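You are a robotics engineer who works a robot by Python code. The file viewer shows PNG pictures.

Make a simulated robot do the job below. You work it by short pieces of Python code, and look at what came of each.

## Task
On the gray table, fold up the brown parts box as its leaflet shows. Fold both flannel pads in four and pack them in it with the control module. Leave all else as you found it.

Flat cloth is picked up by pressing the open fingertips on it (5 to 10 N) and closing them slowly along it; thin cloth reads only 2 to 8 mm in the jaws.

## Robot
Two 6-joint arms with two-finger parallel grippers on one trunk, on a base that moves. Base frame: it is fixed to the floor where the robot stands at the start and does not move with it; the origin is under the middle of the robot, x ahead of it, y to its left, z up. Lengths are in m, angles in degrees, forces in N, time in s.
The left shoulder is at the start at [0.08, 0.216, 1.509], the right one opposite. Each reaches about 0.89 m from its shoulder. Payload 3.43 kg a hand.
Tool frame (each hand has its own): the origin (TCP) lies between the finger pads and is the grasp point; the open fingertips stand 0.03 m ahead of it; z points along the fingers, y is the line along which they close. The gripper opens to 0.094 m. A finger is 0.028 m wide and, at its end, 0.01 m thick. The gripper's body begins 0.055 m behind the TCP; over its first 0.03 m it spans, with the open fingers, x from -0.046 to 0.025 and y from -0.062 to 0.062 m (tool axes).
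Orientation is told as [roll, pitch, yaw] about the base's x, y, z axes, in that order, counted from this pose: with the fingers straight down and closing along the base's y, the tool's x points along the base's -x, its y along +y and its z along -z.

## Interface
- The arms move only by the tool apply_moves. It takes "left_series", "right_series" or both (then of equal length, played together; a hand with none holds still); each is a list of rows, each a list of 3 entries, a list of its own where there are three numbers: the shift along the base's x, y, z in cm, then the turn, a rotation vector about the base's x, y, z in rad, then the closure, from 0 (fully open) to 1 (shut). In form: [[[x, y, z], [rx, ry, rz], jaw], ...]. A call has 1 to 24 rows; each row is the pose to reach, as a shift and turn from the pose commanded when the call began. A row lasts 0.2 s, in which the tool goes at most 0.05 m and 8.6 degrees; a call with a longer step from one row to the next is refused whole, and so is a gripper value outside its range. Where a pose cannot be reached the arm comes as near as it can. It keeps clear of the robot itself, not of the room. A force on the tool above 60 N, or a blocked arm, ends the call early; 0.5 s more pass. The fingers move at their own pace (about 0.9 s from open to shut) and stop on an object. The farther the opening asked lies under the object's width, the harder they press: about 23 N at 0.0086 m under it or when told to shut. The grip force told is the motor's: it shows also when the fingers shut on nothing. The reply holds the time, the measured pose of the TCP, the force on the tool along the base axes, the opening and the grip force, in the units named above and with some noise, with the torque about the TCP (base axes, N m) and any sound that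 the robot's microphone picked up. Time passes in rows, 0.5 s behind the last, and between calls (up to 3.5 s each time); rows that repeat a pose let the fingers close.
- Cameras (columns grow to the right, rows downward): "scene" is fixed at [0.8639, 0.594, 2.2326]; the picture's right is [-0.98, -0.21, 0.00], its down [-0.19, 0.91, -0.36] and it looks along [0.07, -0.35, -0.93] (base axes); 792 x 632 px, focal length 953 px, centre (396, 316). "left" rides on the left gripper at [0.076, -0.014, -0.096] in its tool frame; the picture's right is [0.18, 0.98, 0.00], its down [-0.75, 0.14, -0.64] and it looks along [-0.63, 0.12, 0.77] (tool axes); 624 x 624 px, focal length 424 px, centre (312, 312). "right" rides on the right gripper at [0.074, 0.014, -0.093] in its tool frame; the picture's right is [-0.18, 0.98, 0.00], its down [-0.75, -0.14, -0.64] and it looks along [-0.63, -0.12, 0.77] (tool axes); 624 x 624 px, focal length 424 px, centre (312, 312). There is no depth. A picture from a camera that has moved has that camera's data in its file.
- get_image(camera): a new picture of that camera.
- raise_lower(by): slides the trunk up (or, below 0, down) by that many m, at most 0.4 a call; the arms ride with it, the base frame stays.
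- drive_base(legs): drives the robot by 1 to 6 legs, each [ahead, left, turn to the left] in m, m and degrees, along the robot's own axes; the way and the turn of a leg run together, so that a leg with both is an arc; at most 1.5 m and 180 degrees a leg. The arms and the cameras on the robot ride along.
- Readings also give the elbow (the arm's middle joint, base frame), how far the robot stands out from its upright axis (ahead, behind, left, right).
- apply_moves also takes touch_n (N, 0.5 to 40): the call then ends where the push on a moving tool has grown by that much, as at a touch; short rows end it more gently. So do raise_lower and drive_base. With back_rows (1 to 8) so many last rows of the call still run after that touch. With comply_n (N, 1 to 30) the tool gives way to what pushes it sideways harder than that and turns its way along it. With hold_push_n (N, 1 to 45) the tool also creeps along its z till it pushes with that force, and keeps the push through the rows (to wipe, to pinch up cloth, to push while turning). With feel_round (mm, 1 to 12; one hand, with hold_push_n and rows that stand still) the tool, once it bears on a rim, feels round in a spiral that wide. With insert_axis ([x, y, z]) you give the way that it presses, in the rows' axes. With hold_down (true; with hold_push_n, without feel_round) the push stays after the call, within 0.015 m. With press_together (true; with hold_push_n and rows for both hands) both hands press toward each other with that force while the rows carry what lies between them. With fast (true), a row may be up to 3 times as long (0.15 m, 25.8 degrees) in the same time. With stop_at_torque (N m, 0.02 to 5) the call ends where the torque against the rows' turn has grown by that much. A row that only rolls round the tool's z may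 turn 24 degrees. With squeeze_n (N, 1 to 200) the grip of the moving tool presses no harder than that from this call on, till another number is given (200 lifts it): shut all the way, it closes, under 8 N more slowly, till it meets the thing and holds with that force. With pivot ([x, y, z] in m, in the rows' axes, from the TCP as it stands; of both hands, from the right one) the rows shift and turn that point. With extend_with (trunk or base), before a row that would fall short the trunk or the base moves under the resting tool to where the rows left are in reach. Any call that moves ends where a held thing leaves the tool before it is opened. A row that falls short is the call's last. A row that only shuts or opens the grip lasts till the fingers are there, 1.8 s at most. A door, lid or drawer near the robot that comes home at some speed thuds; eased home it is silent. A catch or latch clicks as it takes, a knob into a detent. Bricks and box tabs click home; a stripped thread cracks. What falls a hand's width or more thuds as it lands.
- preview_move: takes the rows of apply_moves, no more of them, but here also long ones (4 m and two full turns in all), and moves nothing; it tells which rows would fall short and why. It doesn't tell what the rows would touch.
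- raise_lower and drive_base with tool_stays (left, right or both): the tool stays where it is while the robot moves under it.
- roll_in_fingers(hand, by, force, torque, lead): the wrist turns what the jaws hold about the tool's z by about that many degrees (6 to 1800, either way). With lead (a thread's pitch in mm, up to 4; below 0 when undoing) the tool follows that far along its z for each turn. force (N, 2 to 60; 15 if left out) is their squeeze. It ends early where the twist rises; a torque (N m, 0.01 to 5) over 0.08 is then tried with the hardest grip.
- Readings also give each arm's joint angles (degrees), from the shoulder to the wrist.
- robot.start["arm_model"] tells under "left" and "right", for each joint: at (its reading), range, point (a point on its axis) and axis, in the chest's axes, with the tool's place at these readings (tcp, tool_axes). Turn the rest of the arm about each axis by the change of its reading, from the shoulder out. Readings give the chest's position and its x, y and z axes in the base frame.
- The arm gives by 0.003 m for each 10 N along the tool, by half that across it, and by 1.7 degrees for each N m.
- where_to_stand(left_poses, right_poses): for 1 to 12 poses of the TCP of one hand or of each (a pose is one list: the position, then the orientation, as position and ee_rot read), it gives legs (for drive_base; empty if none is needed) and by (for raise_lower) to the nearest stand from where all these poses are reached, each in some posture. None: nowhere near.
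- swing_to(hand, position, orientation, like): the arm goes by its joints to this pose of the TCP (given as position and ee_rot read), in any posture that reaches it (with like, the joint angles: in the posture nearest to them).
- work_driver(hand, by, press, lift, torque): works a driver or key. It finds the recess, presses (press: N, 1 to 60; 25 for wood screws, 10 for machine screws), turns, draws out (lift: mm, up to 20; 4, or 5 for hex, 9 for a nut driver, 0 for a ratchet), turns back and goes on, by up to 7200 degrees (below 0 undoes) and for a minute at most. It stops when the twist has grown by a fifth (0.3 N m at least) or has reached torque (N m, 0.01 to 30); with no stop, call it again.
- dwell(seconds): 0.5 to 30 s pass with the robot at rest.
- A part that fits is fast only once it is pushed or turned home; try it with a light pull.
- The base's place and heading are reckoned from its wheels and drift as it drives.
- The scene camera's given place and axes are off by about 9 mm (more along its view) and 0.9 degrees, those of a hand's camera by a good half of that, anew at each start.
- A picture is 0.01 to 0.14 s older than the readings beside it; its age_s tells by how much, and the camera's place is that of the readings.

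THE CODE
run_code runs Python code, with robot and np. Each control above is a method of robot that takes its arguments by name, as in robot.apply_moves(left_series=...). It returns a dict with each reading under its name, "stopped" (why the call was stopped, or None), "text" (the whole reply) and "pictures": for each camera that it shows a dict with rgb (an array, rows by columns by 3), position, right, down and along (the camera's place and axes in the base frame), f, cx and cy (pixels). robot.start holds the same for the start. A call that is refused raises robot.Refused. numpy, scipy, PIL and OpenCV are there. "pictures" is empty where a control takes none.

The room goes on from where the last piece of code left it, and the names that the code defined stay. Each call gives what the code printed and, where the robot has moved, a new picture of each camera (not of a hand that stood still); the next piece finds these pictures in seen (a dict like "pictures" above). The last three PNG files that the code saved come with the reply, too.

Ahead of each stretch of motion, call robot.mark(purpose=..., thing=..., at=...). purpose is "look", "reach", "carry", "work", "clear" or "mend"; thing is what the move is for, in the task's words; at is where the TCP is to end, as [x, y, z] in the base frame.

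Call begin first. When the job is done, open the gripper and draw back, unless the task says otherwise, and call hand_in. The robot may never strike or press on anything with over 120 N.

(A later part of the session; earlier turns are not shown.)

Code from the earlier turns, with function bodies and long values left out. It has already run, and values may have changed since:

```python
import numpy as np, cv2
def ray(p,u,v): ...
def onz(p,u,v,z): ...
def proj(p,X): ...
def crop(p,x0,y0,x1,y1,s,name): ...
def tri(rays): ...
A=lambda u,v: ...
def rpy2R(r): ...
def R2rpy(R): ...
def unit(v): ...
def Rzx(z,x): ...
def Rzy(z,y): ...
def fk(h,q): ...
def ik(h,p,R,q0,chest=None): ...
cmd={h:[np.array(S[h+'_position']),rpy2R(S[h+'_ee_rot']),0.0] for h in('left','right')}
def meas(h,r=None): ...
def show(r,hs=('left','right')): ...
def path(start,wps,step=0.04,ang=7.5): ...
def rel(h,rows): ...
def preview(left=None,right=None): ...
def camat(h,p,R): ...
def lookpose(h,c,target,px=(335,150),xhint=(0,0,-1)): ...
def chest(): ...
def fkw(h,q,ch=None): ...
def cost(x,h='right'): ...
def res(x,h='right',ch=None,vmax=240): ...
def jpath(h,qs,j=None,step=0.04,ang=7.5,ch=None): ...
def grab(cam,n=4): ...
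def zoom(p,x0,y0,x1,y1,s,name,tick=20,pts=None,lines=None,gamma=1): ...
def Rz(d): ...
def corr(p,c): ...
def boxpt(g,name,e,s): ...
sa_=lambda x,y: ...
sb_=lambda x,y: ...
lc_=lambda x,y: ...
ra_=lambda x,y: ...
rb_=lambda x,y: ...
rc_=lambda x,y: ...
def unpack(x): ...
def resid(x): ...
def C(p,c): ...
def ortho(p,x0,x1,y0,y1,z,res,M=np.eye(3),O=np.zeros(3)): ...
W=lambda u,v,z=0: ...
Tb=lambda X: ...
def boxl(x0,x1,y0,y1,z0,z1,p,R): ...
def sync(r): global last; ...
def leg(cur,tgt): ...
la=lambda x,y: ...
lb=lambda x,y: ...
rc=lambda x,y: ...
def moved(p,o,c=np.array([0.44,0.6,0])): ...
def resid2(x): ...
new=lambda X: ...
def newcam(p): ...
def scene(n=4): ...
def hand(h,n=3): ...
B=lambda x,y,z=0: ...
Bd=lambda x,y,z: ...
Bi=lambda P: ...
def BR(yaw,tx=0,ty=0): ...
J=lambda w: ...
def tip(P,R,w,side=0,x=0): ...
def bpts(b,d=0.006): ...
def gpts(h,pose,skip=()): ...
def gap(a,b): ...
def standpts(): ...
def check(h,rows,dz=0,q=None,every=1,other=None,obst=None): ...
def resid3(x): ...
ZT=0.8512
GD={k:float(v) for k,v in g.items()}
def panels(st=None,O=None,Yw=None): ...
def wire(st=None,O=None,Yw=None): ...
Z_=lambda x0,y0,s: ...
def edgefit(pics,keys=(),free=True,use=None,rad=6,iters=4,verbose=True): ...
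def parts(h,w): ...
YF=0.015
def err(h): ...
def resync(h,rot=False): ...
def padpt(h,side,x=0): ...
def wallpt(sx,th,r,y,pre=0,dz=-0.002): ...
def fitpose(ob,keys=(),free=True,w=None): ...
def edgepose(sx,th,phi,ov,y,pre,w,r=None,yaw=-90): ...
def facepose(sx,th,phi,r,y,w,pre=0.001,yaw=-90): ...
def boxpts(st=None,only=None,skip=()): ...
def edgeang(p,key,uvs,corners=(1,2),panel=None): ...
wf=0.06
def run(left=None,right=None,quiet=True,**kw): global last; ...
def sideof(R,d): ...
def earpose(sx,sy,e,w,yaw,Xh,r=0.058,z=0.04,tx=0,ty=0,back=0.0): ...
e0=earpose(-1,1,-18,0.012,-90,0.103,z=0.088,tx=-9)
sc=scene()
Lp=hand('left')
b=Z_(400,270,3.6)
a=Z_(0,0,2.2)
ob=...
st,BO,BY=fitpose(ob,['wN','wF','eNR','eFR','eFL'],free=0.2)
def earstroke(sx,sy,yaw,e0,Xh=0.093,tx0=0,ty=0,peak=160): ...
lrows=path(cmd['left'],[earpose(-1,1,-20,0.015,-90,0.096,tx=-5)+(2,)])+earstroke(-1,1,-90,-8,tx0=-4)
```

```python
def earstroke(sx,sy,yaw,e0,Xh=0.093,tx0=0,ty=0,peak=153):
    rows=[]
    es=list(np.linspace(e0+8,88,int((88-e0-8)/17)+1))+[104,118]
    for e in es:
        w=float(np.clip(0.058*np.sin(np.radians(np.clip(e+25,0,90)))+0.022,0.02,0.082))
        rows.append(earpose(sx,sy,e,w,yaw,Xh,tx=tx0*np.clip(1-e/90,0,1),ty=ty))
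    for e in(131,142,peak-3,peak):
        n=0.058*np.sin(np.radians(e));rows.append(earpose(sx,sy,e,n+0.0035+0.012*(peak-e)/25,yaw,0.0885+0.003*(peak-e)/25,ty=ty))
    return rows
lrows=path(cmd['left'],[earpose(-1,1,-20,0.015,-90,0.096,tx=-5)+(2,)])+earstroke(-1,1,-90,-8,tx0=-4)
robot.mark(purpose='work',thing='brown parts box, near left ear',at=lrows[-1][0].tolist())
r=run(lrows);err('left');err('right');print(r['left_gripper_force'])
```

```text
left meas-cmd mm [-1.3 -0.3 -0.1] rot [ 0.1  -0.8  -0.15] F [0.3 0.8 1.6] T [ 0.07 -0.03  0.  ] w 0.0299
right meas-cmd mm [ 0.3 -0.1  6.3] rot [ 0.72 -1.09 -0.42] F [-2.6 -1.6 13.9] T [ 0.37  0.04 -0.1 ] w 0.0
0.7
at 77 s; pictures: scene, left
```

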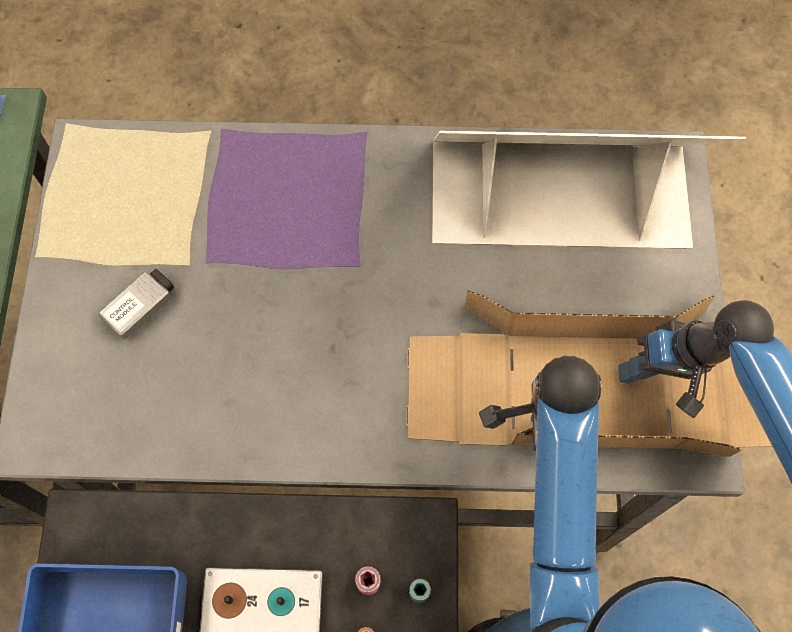

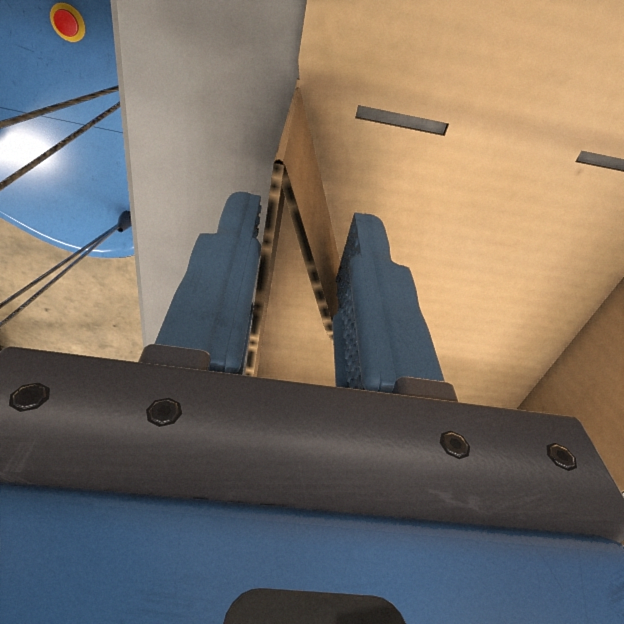

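```python
Lp=hand('left');st.update(wN=89,eNL=150)
_=fitpose([(Lp,'eNL',(1,2),(306,250)),(Lp,'eNL',(1,2),(331,335)),(Lp,'wN',(1,2),(265,270)),(Lp,'wN',(1,2),(252,370))],['wN','eNL'],free=False)
def earleave(sx,sy,yaw,ty=0):
    return [earpose(sx,sy,135,0.055,yaw,0.091,z=0.044,ty=ty),earpose(sx,sy,115,0.075,yaw,0.093,z=0.052,ty=ty,tx=-2),earpose(sx,sy,96,0.078,yaw,0.093,z=0.064,ty=ty,tx=-4),earpose(sx,sy,82,0.07,yaw,0.093,z=0.088,ty=ty,tx=-7)]
lrows=earleave(-1,1,-90)
e0=earpose(1,1,-52,0.014,-90,0.094,z=0.086,tx=-4)
lrows+=path(lrows[-1],[(e0[0]+Bd(-0.04,0,0.004),BR(-90,-6),J(0.014)),e0])
check('left',lrows,obst=boxpts(dict(st,wN=85,eNL=85)));preview(lrows)
```

```text
res [ 0.4 -0.2 -0.1  0.4] move [-0. -0.  0.] 0.0 {'wN': 88.5, 'eNL': 156.8}
0 [-0.0775  0.0921  0.074 ] q[   3.   -1.  111.    0. -110.  -91.] e0.000 stand0.298 box(0.011, 'F-', 'wN')
1 [-0.0799  0.1086  0.0807] q[   5.   -2.  113.    0. -109.  -94.] e0.000 stand0.29 box(0.002, 'f+', 'eNL')
2 [-0.0807  0.127   0.0912] q[   9.   -2.  116.    1. -109.  -97.] e0.000 stand0.289 box(0.001, 'f+', 'eNL')
3 [-0.0809  0.1412  0.1135] q[  11.   -3.  120.    1. -110.  -99.] e0.000 stand0.298 box(0.017, 'f+', 'eNL')
4 [-0.0416  0.1415  0.1149] q[  10.    3.  113.    1. -110.  -98.] e0.000 stand0.266 box(0.011, 'f-', 'eNL')
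5 [-0.0023  0.1418  0.1163] q[  10.    9.  106.    1. -109.  -98.] e0.000 stand0.234 box(0.012, 'f-', 'eNL')
6 [0.037  0.1422 0.1177] q[   9.   15.   98.    1. -107.  -97.] e0.000 stand0.201 box(0.032, 'f+', 'wF')
7 [0.0763 0.1425 0.119 ] q[   8.   22.   89.    1. -105.  -96.] e0.000 stand0.169 box(0.02, 'f+', 'wF')
8 [0.1156 0.1428 0.1204] q[   8.   28.   79.    1. -101.  -96.] e0.000 stand0.132 box(0.02, 'f-', 'eFL')
9 [0.1356 0.1428 0.1184] q[  8.  32.  72.   1. -99. -96.] e0.000 stand0.111 box(0.022, 'f-', 'eFL')
10 [0.1556 0.1428 0.1164] q[  7.  37.  64.   0. -97. -96.] e0.000 stand0.09 box(0.028, 'f-', 'eFL')
every row is in reach
at 77 s; pictures: scene
```

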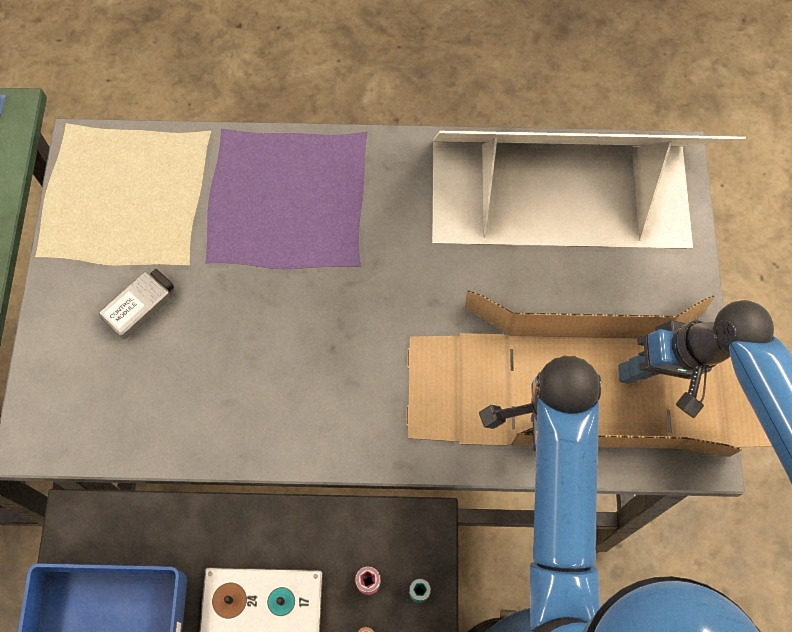

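```python
robot.mark(purpose='reach',thing='brown parts box, far left ear',at=lrows[-1][0].tolist())
r=run(lrows);err('left');err('right')
sc=scene();Lp=hand('left');st.update(wN=85,eNL=85)
zoom(sc,400,270,780,500,3.6,'a.png',tick=50,lines=wire());zoom(Lp,0,0,624,420,2.2,'b.png',tick=50,lines=wire())
```

```text
left meas-cmd mm [-1.1 -1.  -0.2] rot [ 0.1  -0.6  -0.35] F [ 1.1 -1.1  1.6] T [0.09 0.12 0.22] w 0.0144
right meas-cmd mm [ 0.3 -0.1  6.3] rot [ 0.71 -0.99 -0.42] F [-2.3 -1.2 14. ] T [ 0.31  0.1  -0.12] w 0.0
at 80 s; pictures: scene, left, a.png, b.png
```

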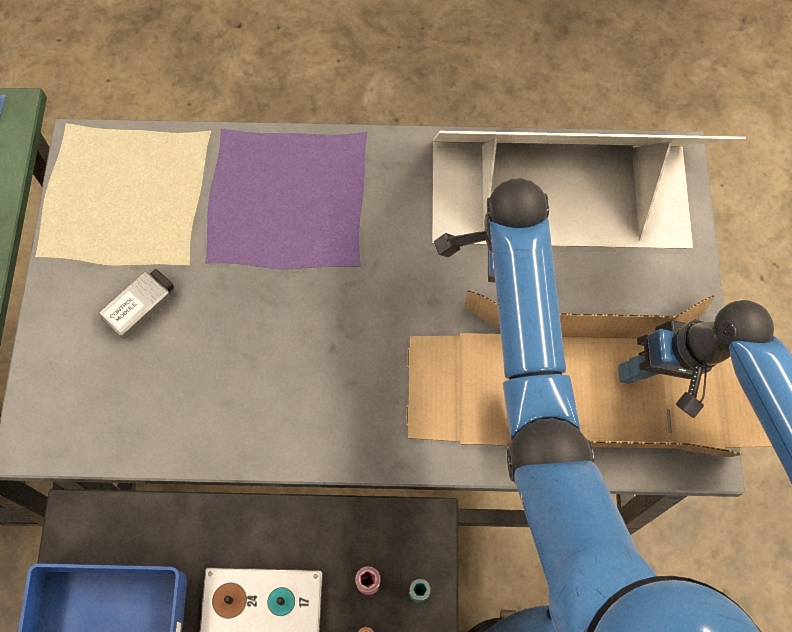

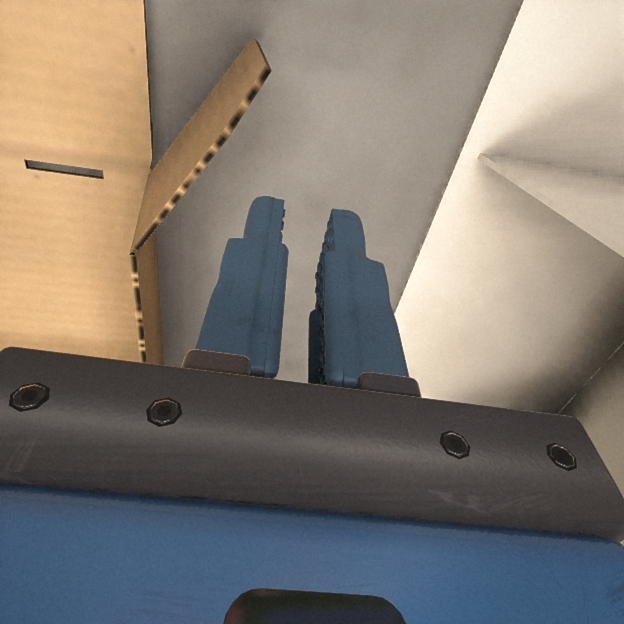

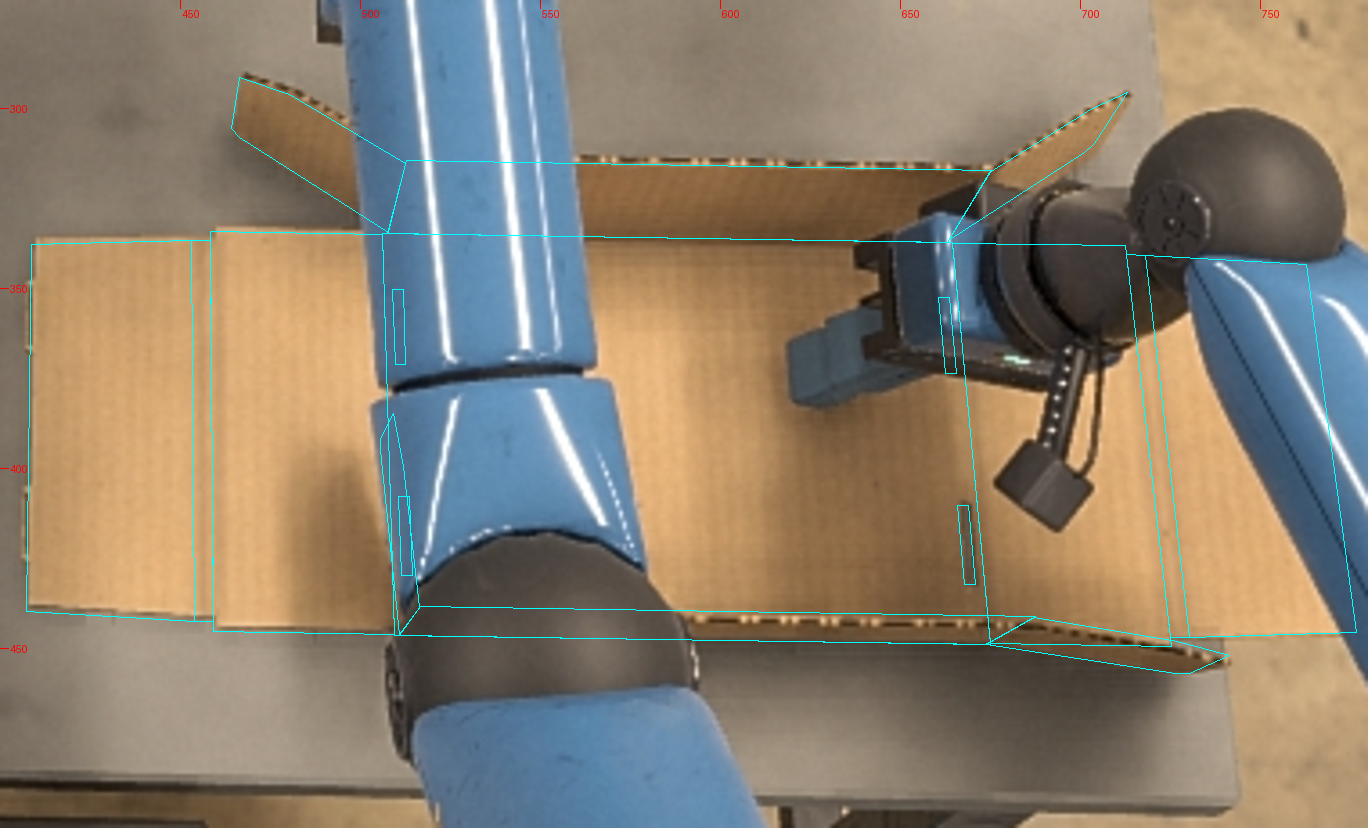

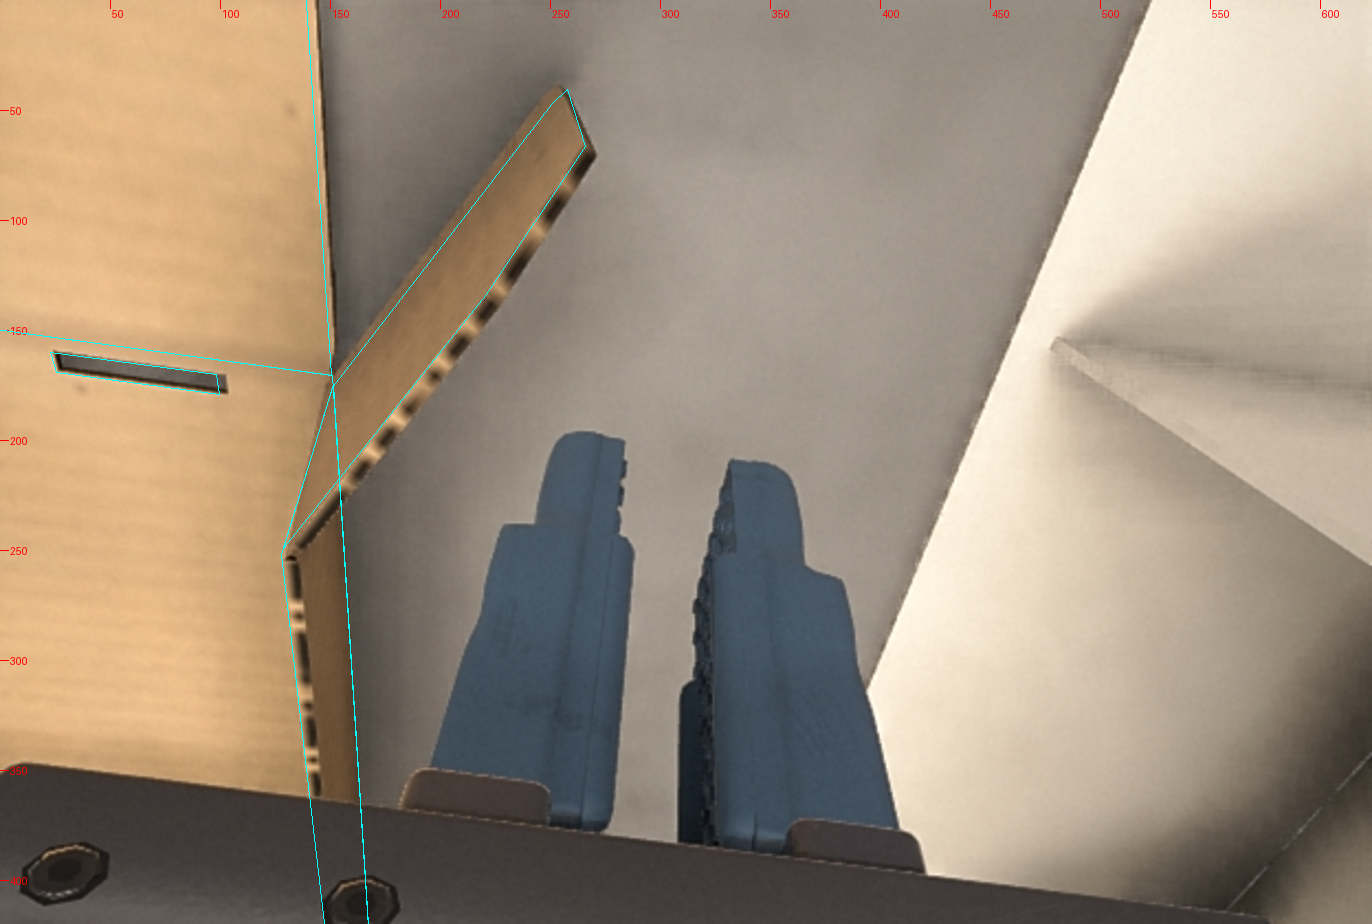

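```python
BO=B(0.001,0)
lrows=path(cmd['left'],[earpose(1,1,-50,0.015,-90,0.094,tx=-3)+(2,)])+earstroke(1,1,-90,-42,Xh=0.092,tx0=-2,peak=152)
preview(lrows)
robot.mark(purpose='work',thing='brown parts box, far left ear',at=lrows[-1][0].tolist())
r=run(lrows);err('left');err('right');print(r['left_gripper_force'])
```

```text
every row is in reach
left meas-cmd mm [-0.9  0.  -1. ] rot [-0.2  -0.8  -0.25] F [0.3 3.  0.9] T [-0.29 -0.03  0.04] w 0.0304
right meas-cmd mm [ 0.3 -0.1  6.3] rot [ 0.72 -1.09 -0.32] F [-2.4 -1.3 14.1] T [ 0.29  0.11 -0.09] w 0.0
0.5
at 84 s; pictures: scene, left
```

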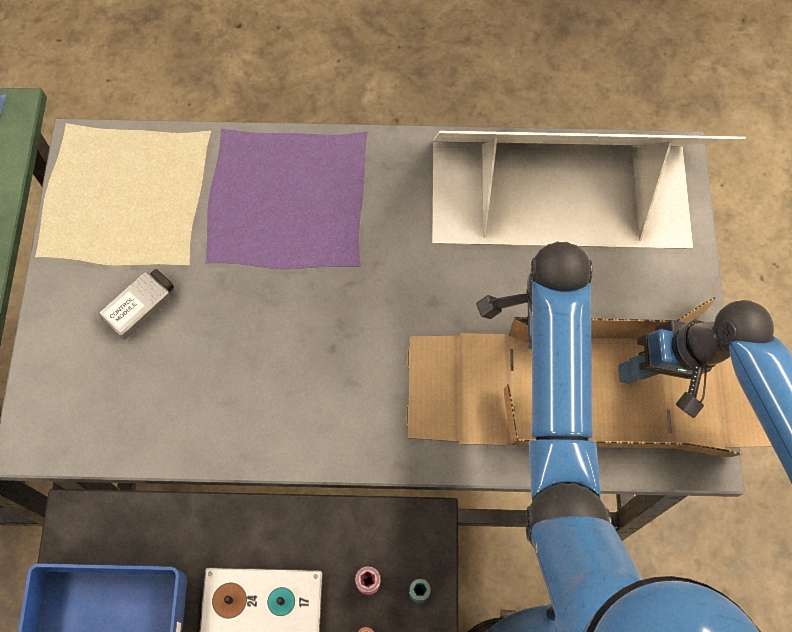

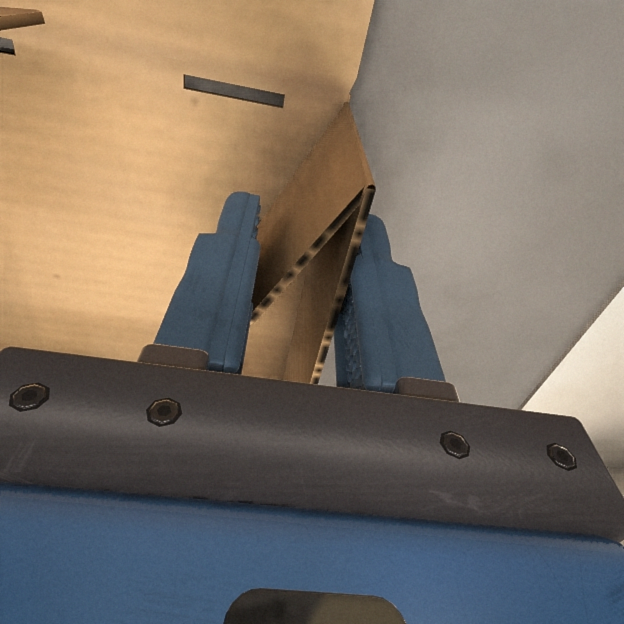

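```python
st.update(wN=81,wF=86,eNL=86,eFL=86)
lrows=earleave(1,1,-90)
wh=0.05;holdL=tip(B(0,0.07,-0.0045),BR(-90),wh)
lrows+=path(lrows[-1],[tip(B(0.025,0.085,0.092),BR(-90,-7),wh),tip(B(0.003,0.07,0.06),BR(-90,-3),wh),tip(B(0,0.07,0.012),BR(-90),wh),holdL+(3,)])
p,R,j=cmd['right'];RH=BR(0,0,-28)
e0=earpose(1,-1,-52,0.014,90,0.094,z=0.086,tx=-4)
rrows=[(p,R,j)]*3+path(cmd['right'],[(p+Bd(-0.005,-0.005,0.035),BR(3,0,-26),1,1),tip(B(0.02,-0.085,0.075),BR(24,-3,-18),0.005),tip(B(0.07,-0.12,0.095),BR(55,-6,-8),0.014),e0])
print(len(lrows),len(rrows))
ob_=boxpts();check('left',lrows,other=rrows,obst=ob_);check('right',rrows,obst=ob_)
n=max(len(lrows),len(rrows));preview(lrows+[lrows[-1]]*(n-len(lrows)),rrows+[rrows[-1]]*(n-len(rrows)))
_=check('right',[earpose(1,-1,-50,0.015,90,0.094,tx=-3)]+earstroke(1,-1,90,-42,Xh=0.092,tx0=-2,peak=152),every=3,other=holdL,q=[-20,35,0,60,0,-90,-70])
```

```text
13 18
0 [0.0775 0.0921 0.074 ] q[   2.   24.   78.    0. -102.  -91.] e0.000 stand0.151 other(0.102, 'blk', 'body') box(0.012, 'F+', 'wF')
1 [0.0778 0.1086 0.0833] q[   4.   23.   81.    0. -102.  -92.] e0.000 stand0.139 other(0.12, 'blk', 'body') box(0.001, 'f-', 'eFL')
2 [0.0765 0.127  0.0966] q[   6.   22.   84.    0. -103.  -95.] e0.000 stand0.139 other(0.142, 'blk', 'body') box(0.001, 'f-', 'eFL')
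3 [0.0736 0.1412 0.122 ] q[   8.   21.   90.    1. -105.  -96.] e0.000 stand0.151 other(0.153, 'blk', 'body') box(0.017, 'f-', 'eFL')
4 [0.0475 0.1131 0.1219] q[   5.   17.   97.    0. -107.  -93.] e0.000 stand0.183 other(0.124, 'blk', 'body') box(0.022, 'f-', 'eFL')
5 [0.0213 0.085  0.1218] q[   1.   13.  103.   -0. -108.  -90.] e0.000 stand0.218 other(0.096, 'blk', 'body') box(0.034, 'f+', 'eFL')
6 [0.0114 0.0775 0.1059] q[   0.   11.  101.   -0. -108.  -89.] e0.000 stand0.225 other(0.085, 'blk', 'body') box(0.033, 'f+', 'eFL')
7 [0.0014 0.07   0.09  ] q[  -1.   10.  100.   -0. -107.  -88.] e0.000 stand0.233 other(0.081, 'blk', 'body') box(0.04, 'f+', 'eFL')
8 [0.0007 0.07   0.066 ] q[  -1.   10.   96.   -0. -105.  -88.] e0.000 stand0.229 other(0.084, 'blk', 'body') box(0.033, 'f-', 'floor')
9 [0.    0.07  0.042] q[  -1.   11.   91.    0. -102.  -88.] e0.000 stand0.224 other(0.094, 'blk', 'body') box(0.01, 'f+', 'floor')
10 [0.     0.07   0.0365] q[  -1.   11.   90.    0. -101.  -88.] e0.000 stand0.223 other(0.101, 'blk', 'body') box(0.005, 'f+', 'floor')
11 [0.    0.07  0.031] q[  -1.   11.   89.    0. -100.  -88.] e0.000 stand0.223 other(0.107, 'wrist', 'body') box(0.001, 'f+', 'floor')
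12 [0.     0.07   0.0255] q[ -1.  11.  88.   0. -99. -88.] e0.000 stand0.222 other(0.114, 'wrist', 'body') box(0.002, 'f+', 'floor')
0 [ 0.0237 -0.0677  0.0245] q[-23.  23.  65.  27. -79.  17.] e0.000 stand0.192 box(0.0, 'f+', 'floor')
1 [ 0.0237 -0.0677  0.0245] q[-23.  23.  65.  27. -79.  17.] e0.000 stand0.192 box(0.0, 'f+', 'floor')
2 [ 0.0237 -0.0677  0.0245] q[-23.  23.  65.  27. -79.  17.] e0.000 stand0.192 box(0.0, 'f+', 'floor')
3 [ 0.0187 -0.0727  0.0595] q[-24.  22.  75.  24. -86.  19.] e0.000 stand0.207 box(0.026, 'f-', 'floor')
4 [ 0.0187 -0.0781  0.0705] q[-24.  22.  77.  22. -89.  15.] e0.000 stand0.211 box(0.036, 'f-', 'floor')
5 [ 0.0186 -0.0835  0.0815] q[-24.  21.  80.  20. -92.  11.] e0.000 stand0.215 box(0.046, 'f-', 'floor')
6 [ 0.0185 -0.0889  0.0925] q[-24.  21.  83.  18. -94.   7.] e0.000 stand0.219 box(0.056, 'f-', 'wF')
7 [ 0.0185 -0.0943  0.1035] q[-25.  21.  85.  15. -96.   2.] e0.000 stand0.223 box(0.055, 'f-', 'wF')
8 [ 0.0281 -0.1002  0.1077] q[-24.  23.  84.  14. -97.  -5.] e0.000 stand0.211 box(0.045, 'f-', 'wF')
9 [ 0.0378 -0.1062  0.1119] q[-24.  24.  83.  12. -98. -12.] e0.000 stand0.201 box(0.035, 'f-', 'wF')
10 [ 0.0475 -0.1122  0.1161] q[-24.  26.  81.   9. -99. -18.] e0.000 stand0.192 box(0.028, 'f-', 'wF')
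11 [ 0.0572 -0.1182  0.1203] q[-24.  27.  80.   7. -99. -25.] e0.000 stand0.182 box(0.024, 'f-', 'wF')
12 [ 0.0669 -0.1242  0.1245] q[-23.  28.  79.   5. -99. -32.] e0.000 stand0.173 box(0.025, 'f-', 'wF')
13 [ 0.0846 -0.1279  0.1229] q[-23.  31.  74.   4. -98. -40.] e0.000 stand0.153 box(0.022, 'f-', 'wF')
14 [ 0.1024 -0.1316  0.1213] q[-22.  35.  67.   3. -96. -48.] e0.000 stand0.134 box(0.019, 'f+', 'wF')
15 [ 0.1201 -0.1354  0.1197] q[-22.  39.  61.   2. -94. -56.] e0.000 stand0.117 box(0.02, 'f+', 'eFR')
16 [ 0.1379 -0.1391  0.118 ] q[-21.  43.  53.   0. -91. -63.] e0.000 stand0.102 box(0.021, 'f+', 'eFR')
17 [ 0.1556 -0.1428  0.1164] q[-21.  47.  44.  -1. -88. -71.] e0.000 stand0.087 box(0.028, 'f+', 'eFR')
every row is in reach
0 [ 0.1554 -0.1444  0.0704] q[-21.  52.  26.  -1. -75. -71.] e0.000 stand0.082 other(0.155, 'wrist', 'wrist')
3 [ 0.1247 -0.1785  0.0708] q[-18.  39.  51.  -1. -88. -73.] e0.000 stand0.12 other(0.177, 'blk', 'wrist')
6 [ 0.0955 -0.1679  0.0706] q[-20.  35.  59.  -0. -93. -72.] e0.000 stand0.126 other(0.158, 'blk', 'blk')
9 [ 0.0787 -0.1191  0.07  ] q[-25.  36.  57.   0. -93. -66.] e0.000 stand0.127 other(0.107, 'blk', 'blk')
12 [ 0.076  -0.0874  0.07  ] q[-28.  38.  53.   0. -91. -63.] e0.000 stand0.147 other(0.076, 'blk', 'wrist')
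14 [ 0.0766 -0.0819  0.07  ] q[-29.  39.  51.   0. -90. -63.] e0.000 stand0.15 other(0.071, 'blk', 'wrist')
at 84 s; pictures: scene
```

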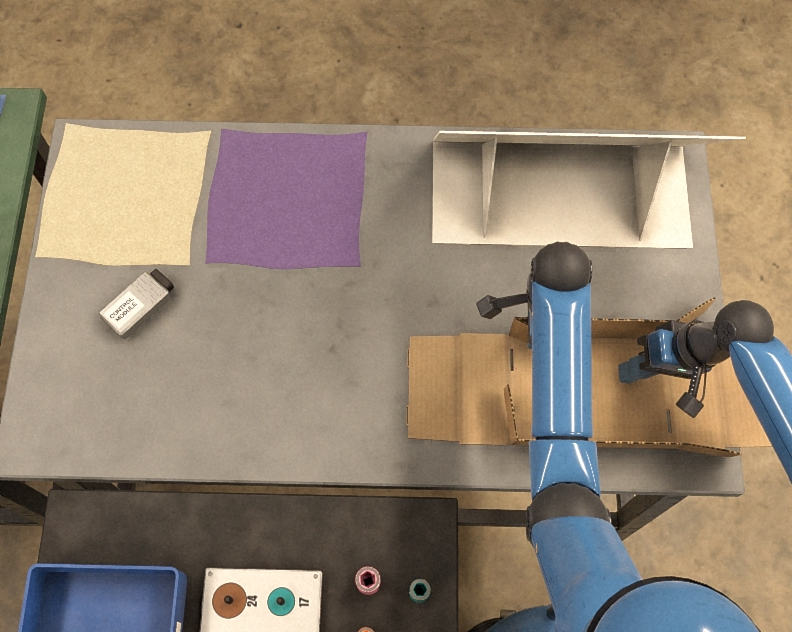

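```python
resync('left',True)
e0=earpose(1,-1,-52,0.014,90,0.094,z=0.086,tx=-7);p,R,j=cmd['right']
rrows=[(p,R,j)]*3+path(cmd['right'],[(p+Bd(-0.005,-0.005,0.035),BR(3,0,-26),1,1),tip(B(0.02,-0.085,0.075),BR(24,-3,-18),0.005),tip(B(0.07,-0.12,0.095),BR(55,-6,-8),0.014),e0])
robot.mark(purpose='reach',thing='brown parts box, far right ear',at=rrows[-1][0].tolist())
r=run(lrows,rrows);err('left');err('right')
sc=scene();Rp=hand('right');Lp=hand('left')
zoom(sc,400,270,780,500,3.6,'a.png',tick=50,lines=wire());zoom(Rp,0,0,624,420,2.2,'b.png',tick=50,lines=wire())
```

```text
left meas-cmd mm [ 0.9 -0.5  6.3] rot [ 0.3  -0.1   0.05] F [-2.8  2.6 17.1] T [-0.09  0.25  0.11] w 0.0504
right meas-cmd mm [-1.7  0.2 -0.2] rot [ 0.7   0.3  -0.05] F [-1.2 -0.7  0.3] T [ 0.21 -0.19 -0.02] w 0.0136
at 88 s; pictures: scene, right, left, a.png, b.png
```

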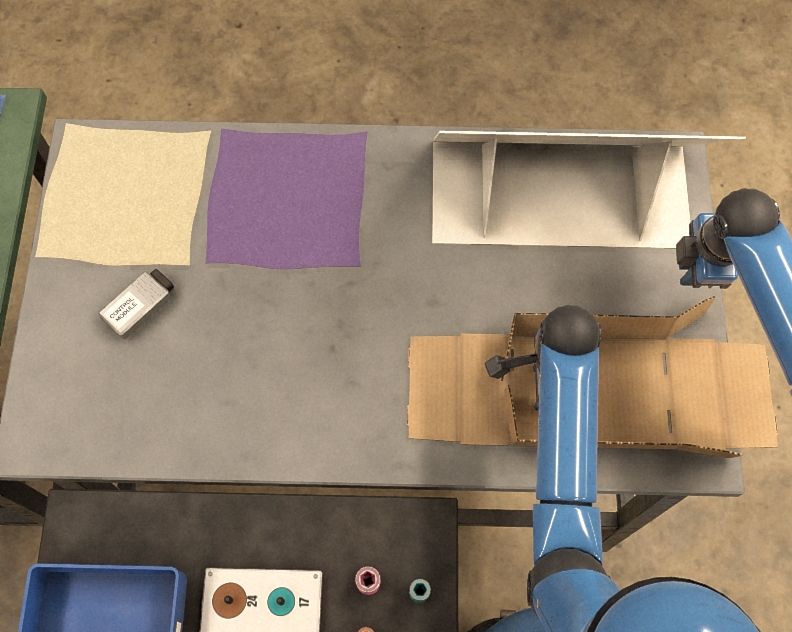

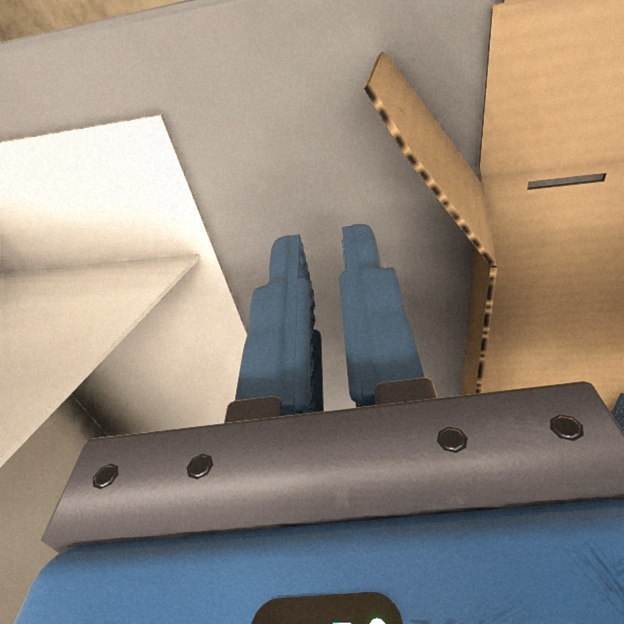

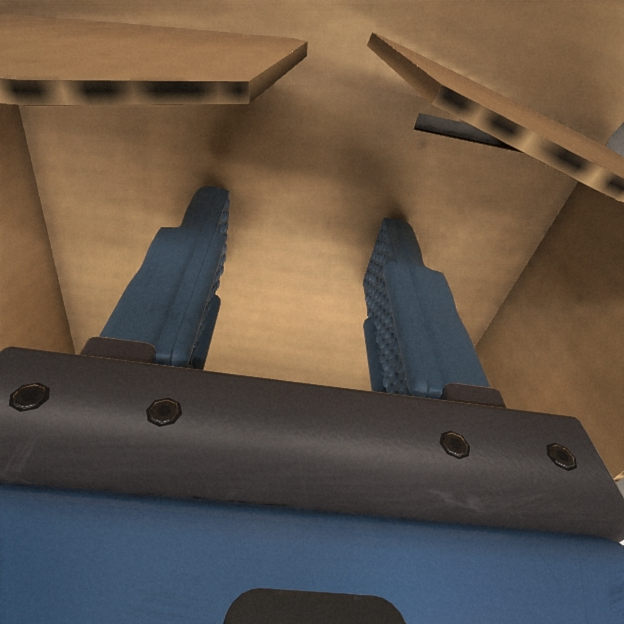

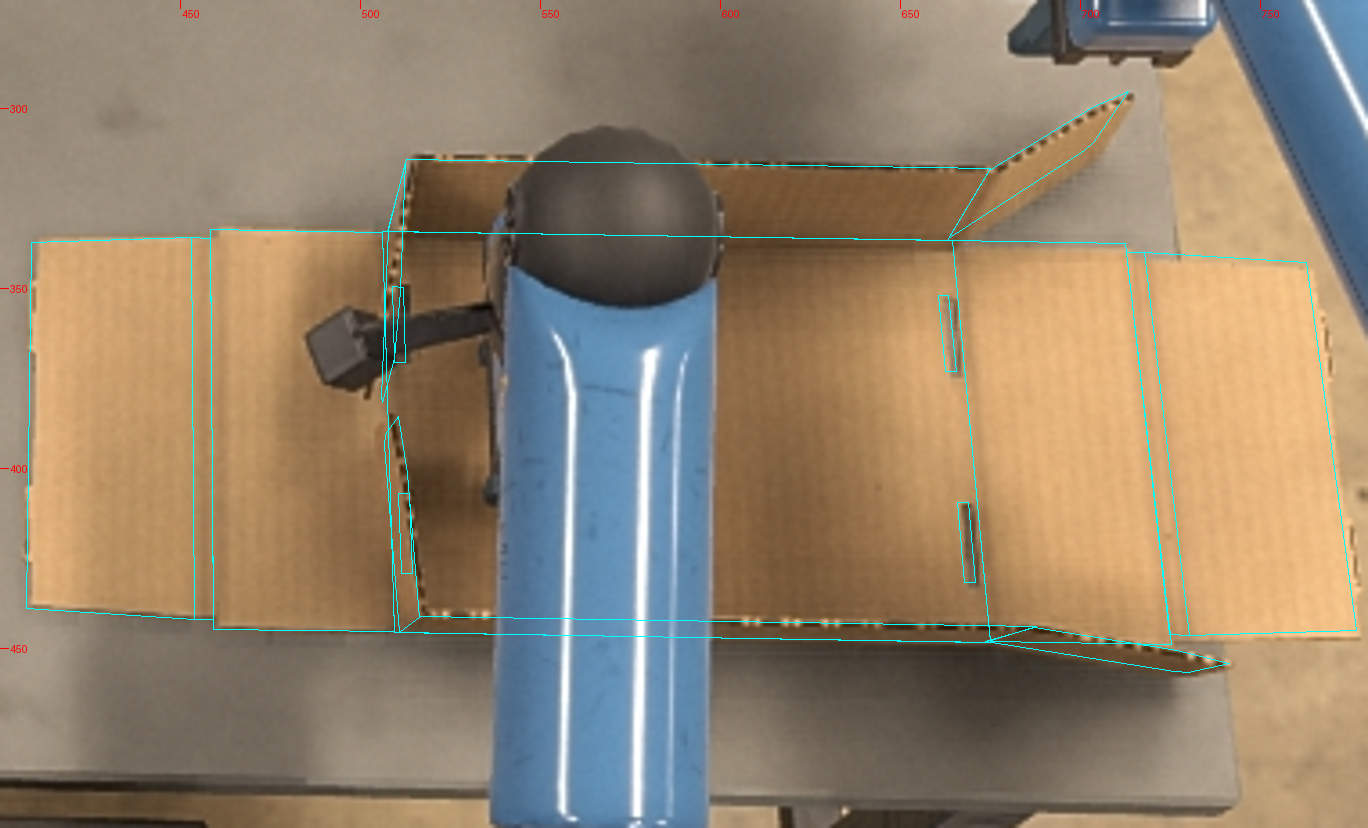

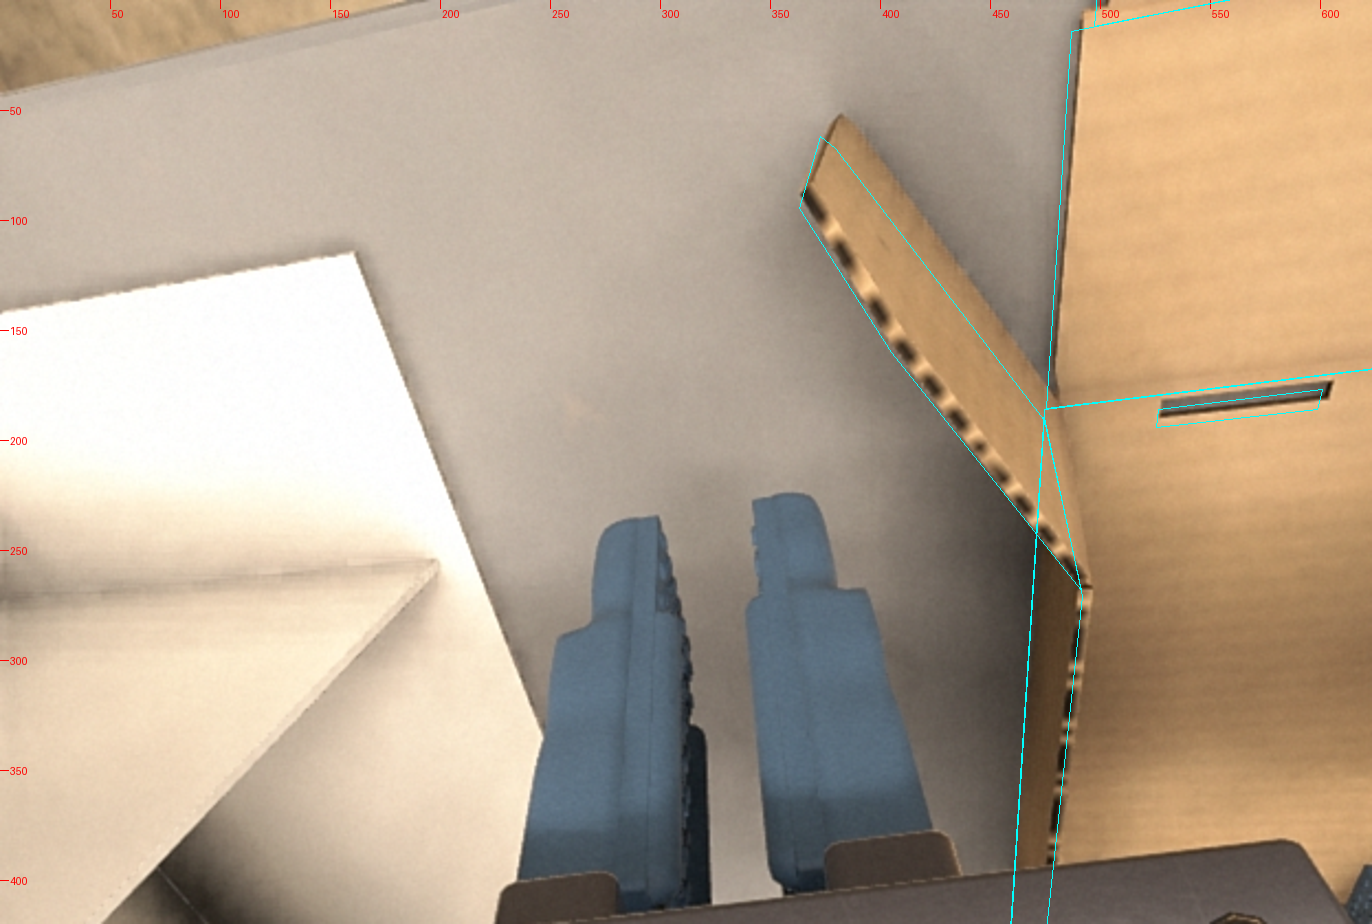

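```python
BO=B(-0.001,-0.0025);resync('right',True)
rrows=path(cmd['right'],[earpose(1,-1,-50,0.015,90,0.094,tx=-7)+(2,)])+earstroke(1,-1,90,-42,Xh=0.092,tx0=-4,peak=154)
preview(right=rrows)
robot.mark(purpose='work',thing='brown parts box, far right ear',at=rrows[-1][0].tolist())
r=run(right=rrows);err('left');err('right');print(r['right_gripper_force'])
```

```text
every row is in reach
left meas-cmd mm [ 0.8 -0.6  6.3] rot [ 0.3  -0.1   0.05] F [-2.6  2.5 16.6] T [-0.11  0.26  0.09] w 0.0504
right meas-cmd mm [1.  0.7 0. ] rot [ 0.1  -0.1   0.15] F [-1.3 -0.9  0.2] T [ 0.05 -0.1  -0.02] w 0.0288
0.2
at 92 s; pictures: scene, right
```

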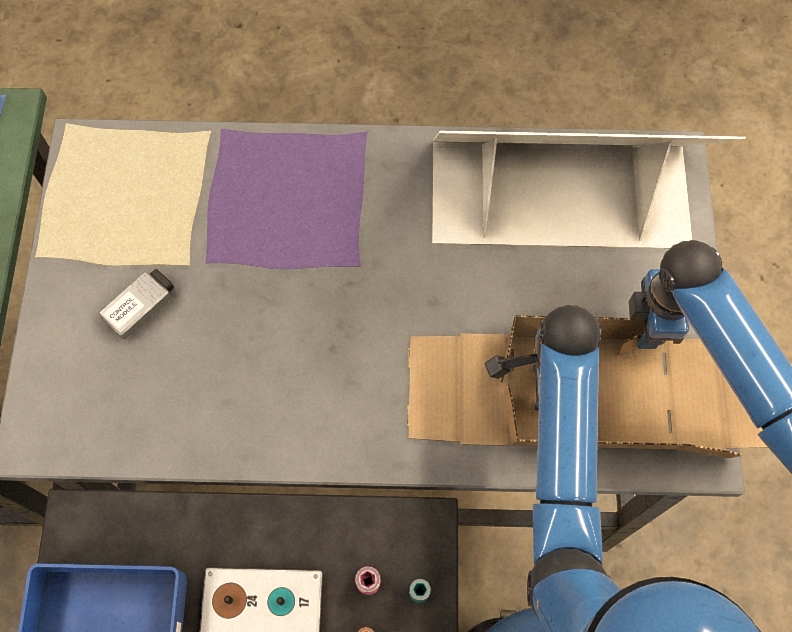

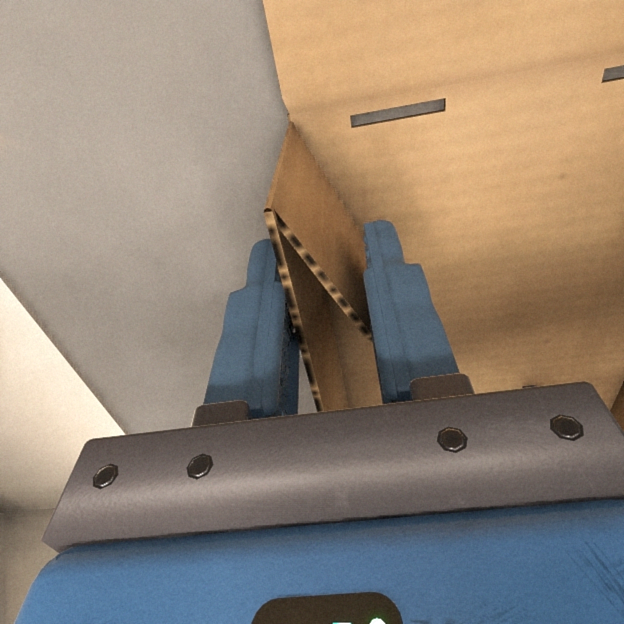

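```python
e0=earpose(-1,-1,-23,0.014,90,0.099,z=0.086,tx=-10)
rrows=earleave(1,-1,90)
rrows+=path(rrows[-1],[(e0[0]+Bd(0.03,0.002,0.004),BR(90,-10),J(0.014)),e0,earpose(-1,-1,-22,0.015,90,0.098,tx=-6)+(2,)])
n1=len(rrows);st.update(eFR=82)
check('right',rrows,every=2,obst=boxpts())
r2=earstroke(-1,-1,90,-8,Xh=0.094,tx0=-5,peak=153)
preview(right=(rrows+r2)[:24])
robot.mark(purpose='reach',thing='brown parts box, near right ear',at=rrows[-1][0].tolist())
r=run(right=rrows);err('right')
Rp=hand('right');zoom(Rp,0,0,624,420,2.2,'b.png',tick=50,lines=wire())
```

```text
0 [ 0.0775 -0.0921  0.074 ] q[-28.  38.  55.   0. -92. -64.] e0.000 stand0.142 box(0.012, 'F-', 'wF')
2 [ 0.0765 -0.127   0.0966] q[-25.  32.  69.  -2. -97. -67.] e0.000 stand0.139 box(0.001, 'f+', 'eFR')
4 [ 0.0359 -0.1448  0.1213] q[ -26.   23.   88.   -3. -104.  -67.] e0.000 stand0.195 box(0.025, 'f+', 'eFR')
6 [-0.0394 -0.1522  0.1198] q[ -29.   11.  104.   -4. -108.  -64.] e0.000 stand0.277 box(0.039, 'f-', 'eFR')
8 [-0.1148 -0.1595  0.1183] q[ -34.    0.  117.   -6. -109.  -60.] e0.000 stand0.359 box(0.022, 'f-', 'eNR')
10 [-0.143  -0.162   0.0917] q[ -36.   -4.  117.   -5. -107.  -57.] e0.000 stand0.381 box(0.016, 'f-', 'eNR')
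11 [-0.1413 -0.1624  0.0691] q[ -35.   -4.  113.   -3. -104.  -58.] e0.000 stand0.371 box(0.011, 'F-', 'eNR')
every row is in reach
right meas-cmd mm [ 0.8  0.6 -1.1] rot [0.2  0.   0.15] F [ 0.2 -0.9  0.3] T [ 0.21 -0.03  0.09] w 0.0145
at 95 s; pictures: scene, right, b.png
```

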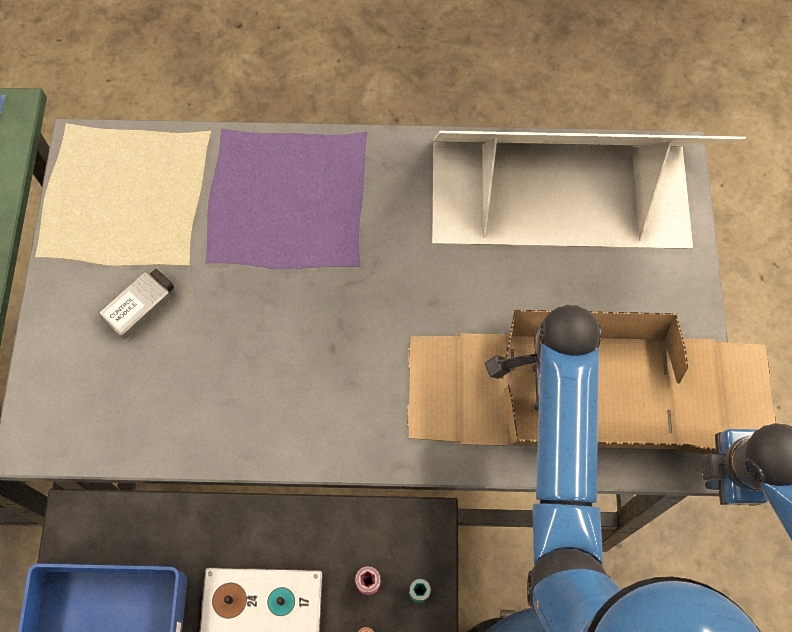

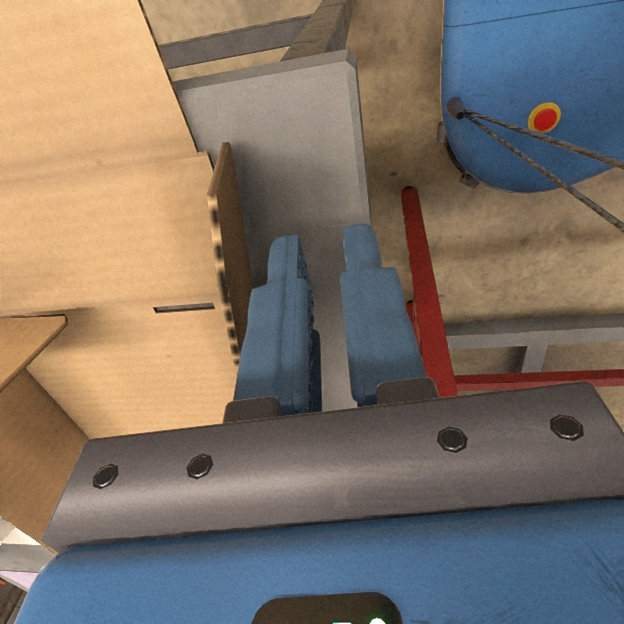

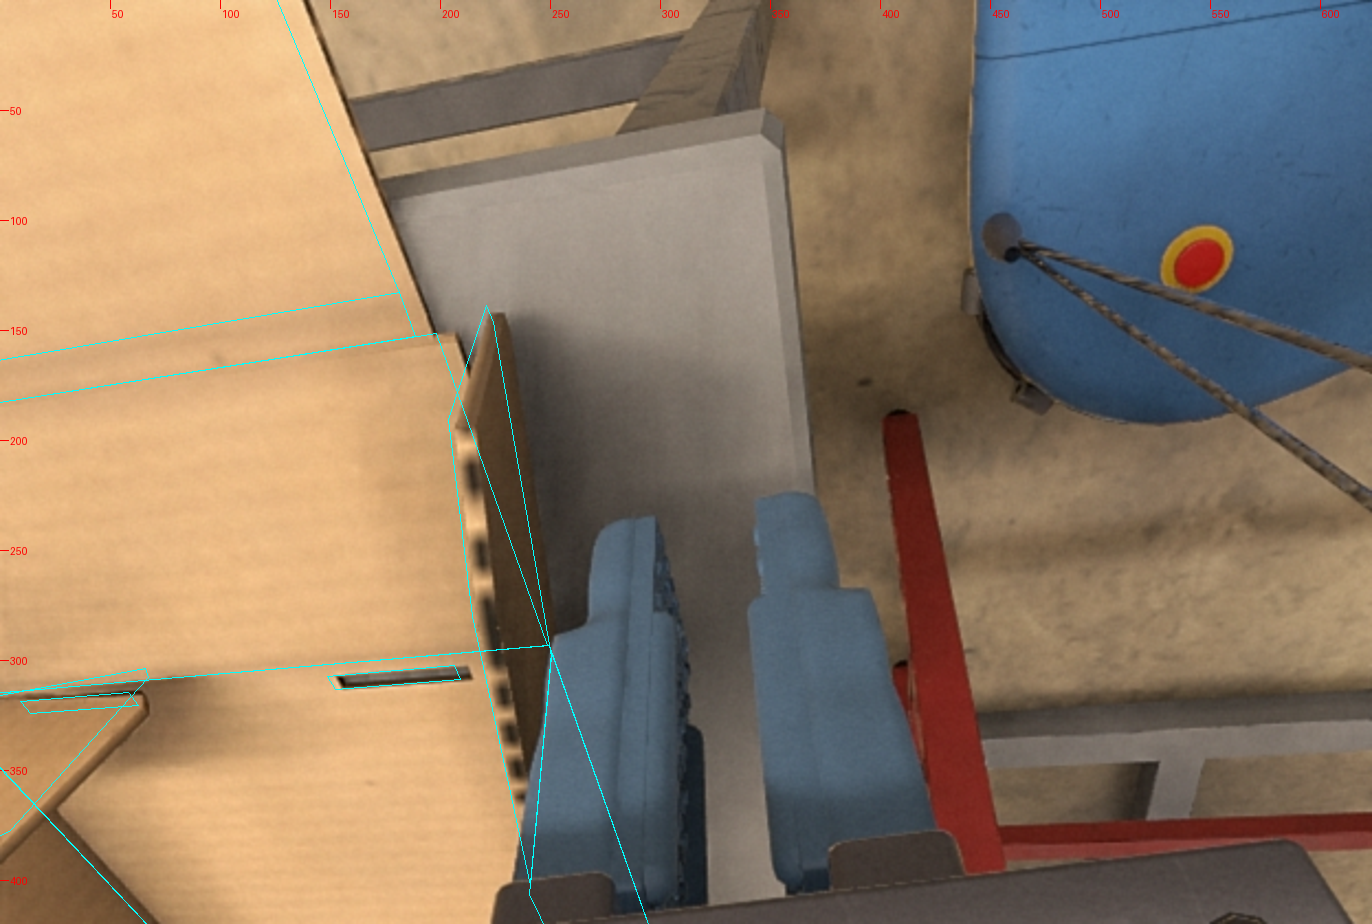

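```python
BO=B(-0.002,0)
r2=earstroke(-1,-1,90,-8,Xh=0.093,tx0=-5,peak=151)
robot.mark(purpose='work',thing='brown parts box, near right ear',at=r2[-1][0].tolist())
r=run(right=r2);err('left');err('right')
Rp=hand('right');sc=scene();st.update(wN=89,eNR=152)
zoom(Rp,0,0,624,420,2.2,'b.png',tick=50,lines=wire());zoom(sc,400,270,792,500,3.5,'a.png',tick=50,lines=wire())
```

```text
left meas-cmd mm [ 1.  -0.6  6.3] rot [ 0.3  -0.1   0.15] F [-2.5  2.5 16.7] T [-0.09  0.24  0.14] w 0.0504
right meas-cmd mm [ 1.5  0.2 -1. ] rot [-0.   -0.3  -0.05] F [-0.9 -1.1 -0.7] T [ 0.06  0.03 -0.14] w 0.0317
at 98 s; pictures: scene, right, b.png, a.png
```

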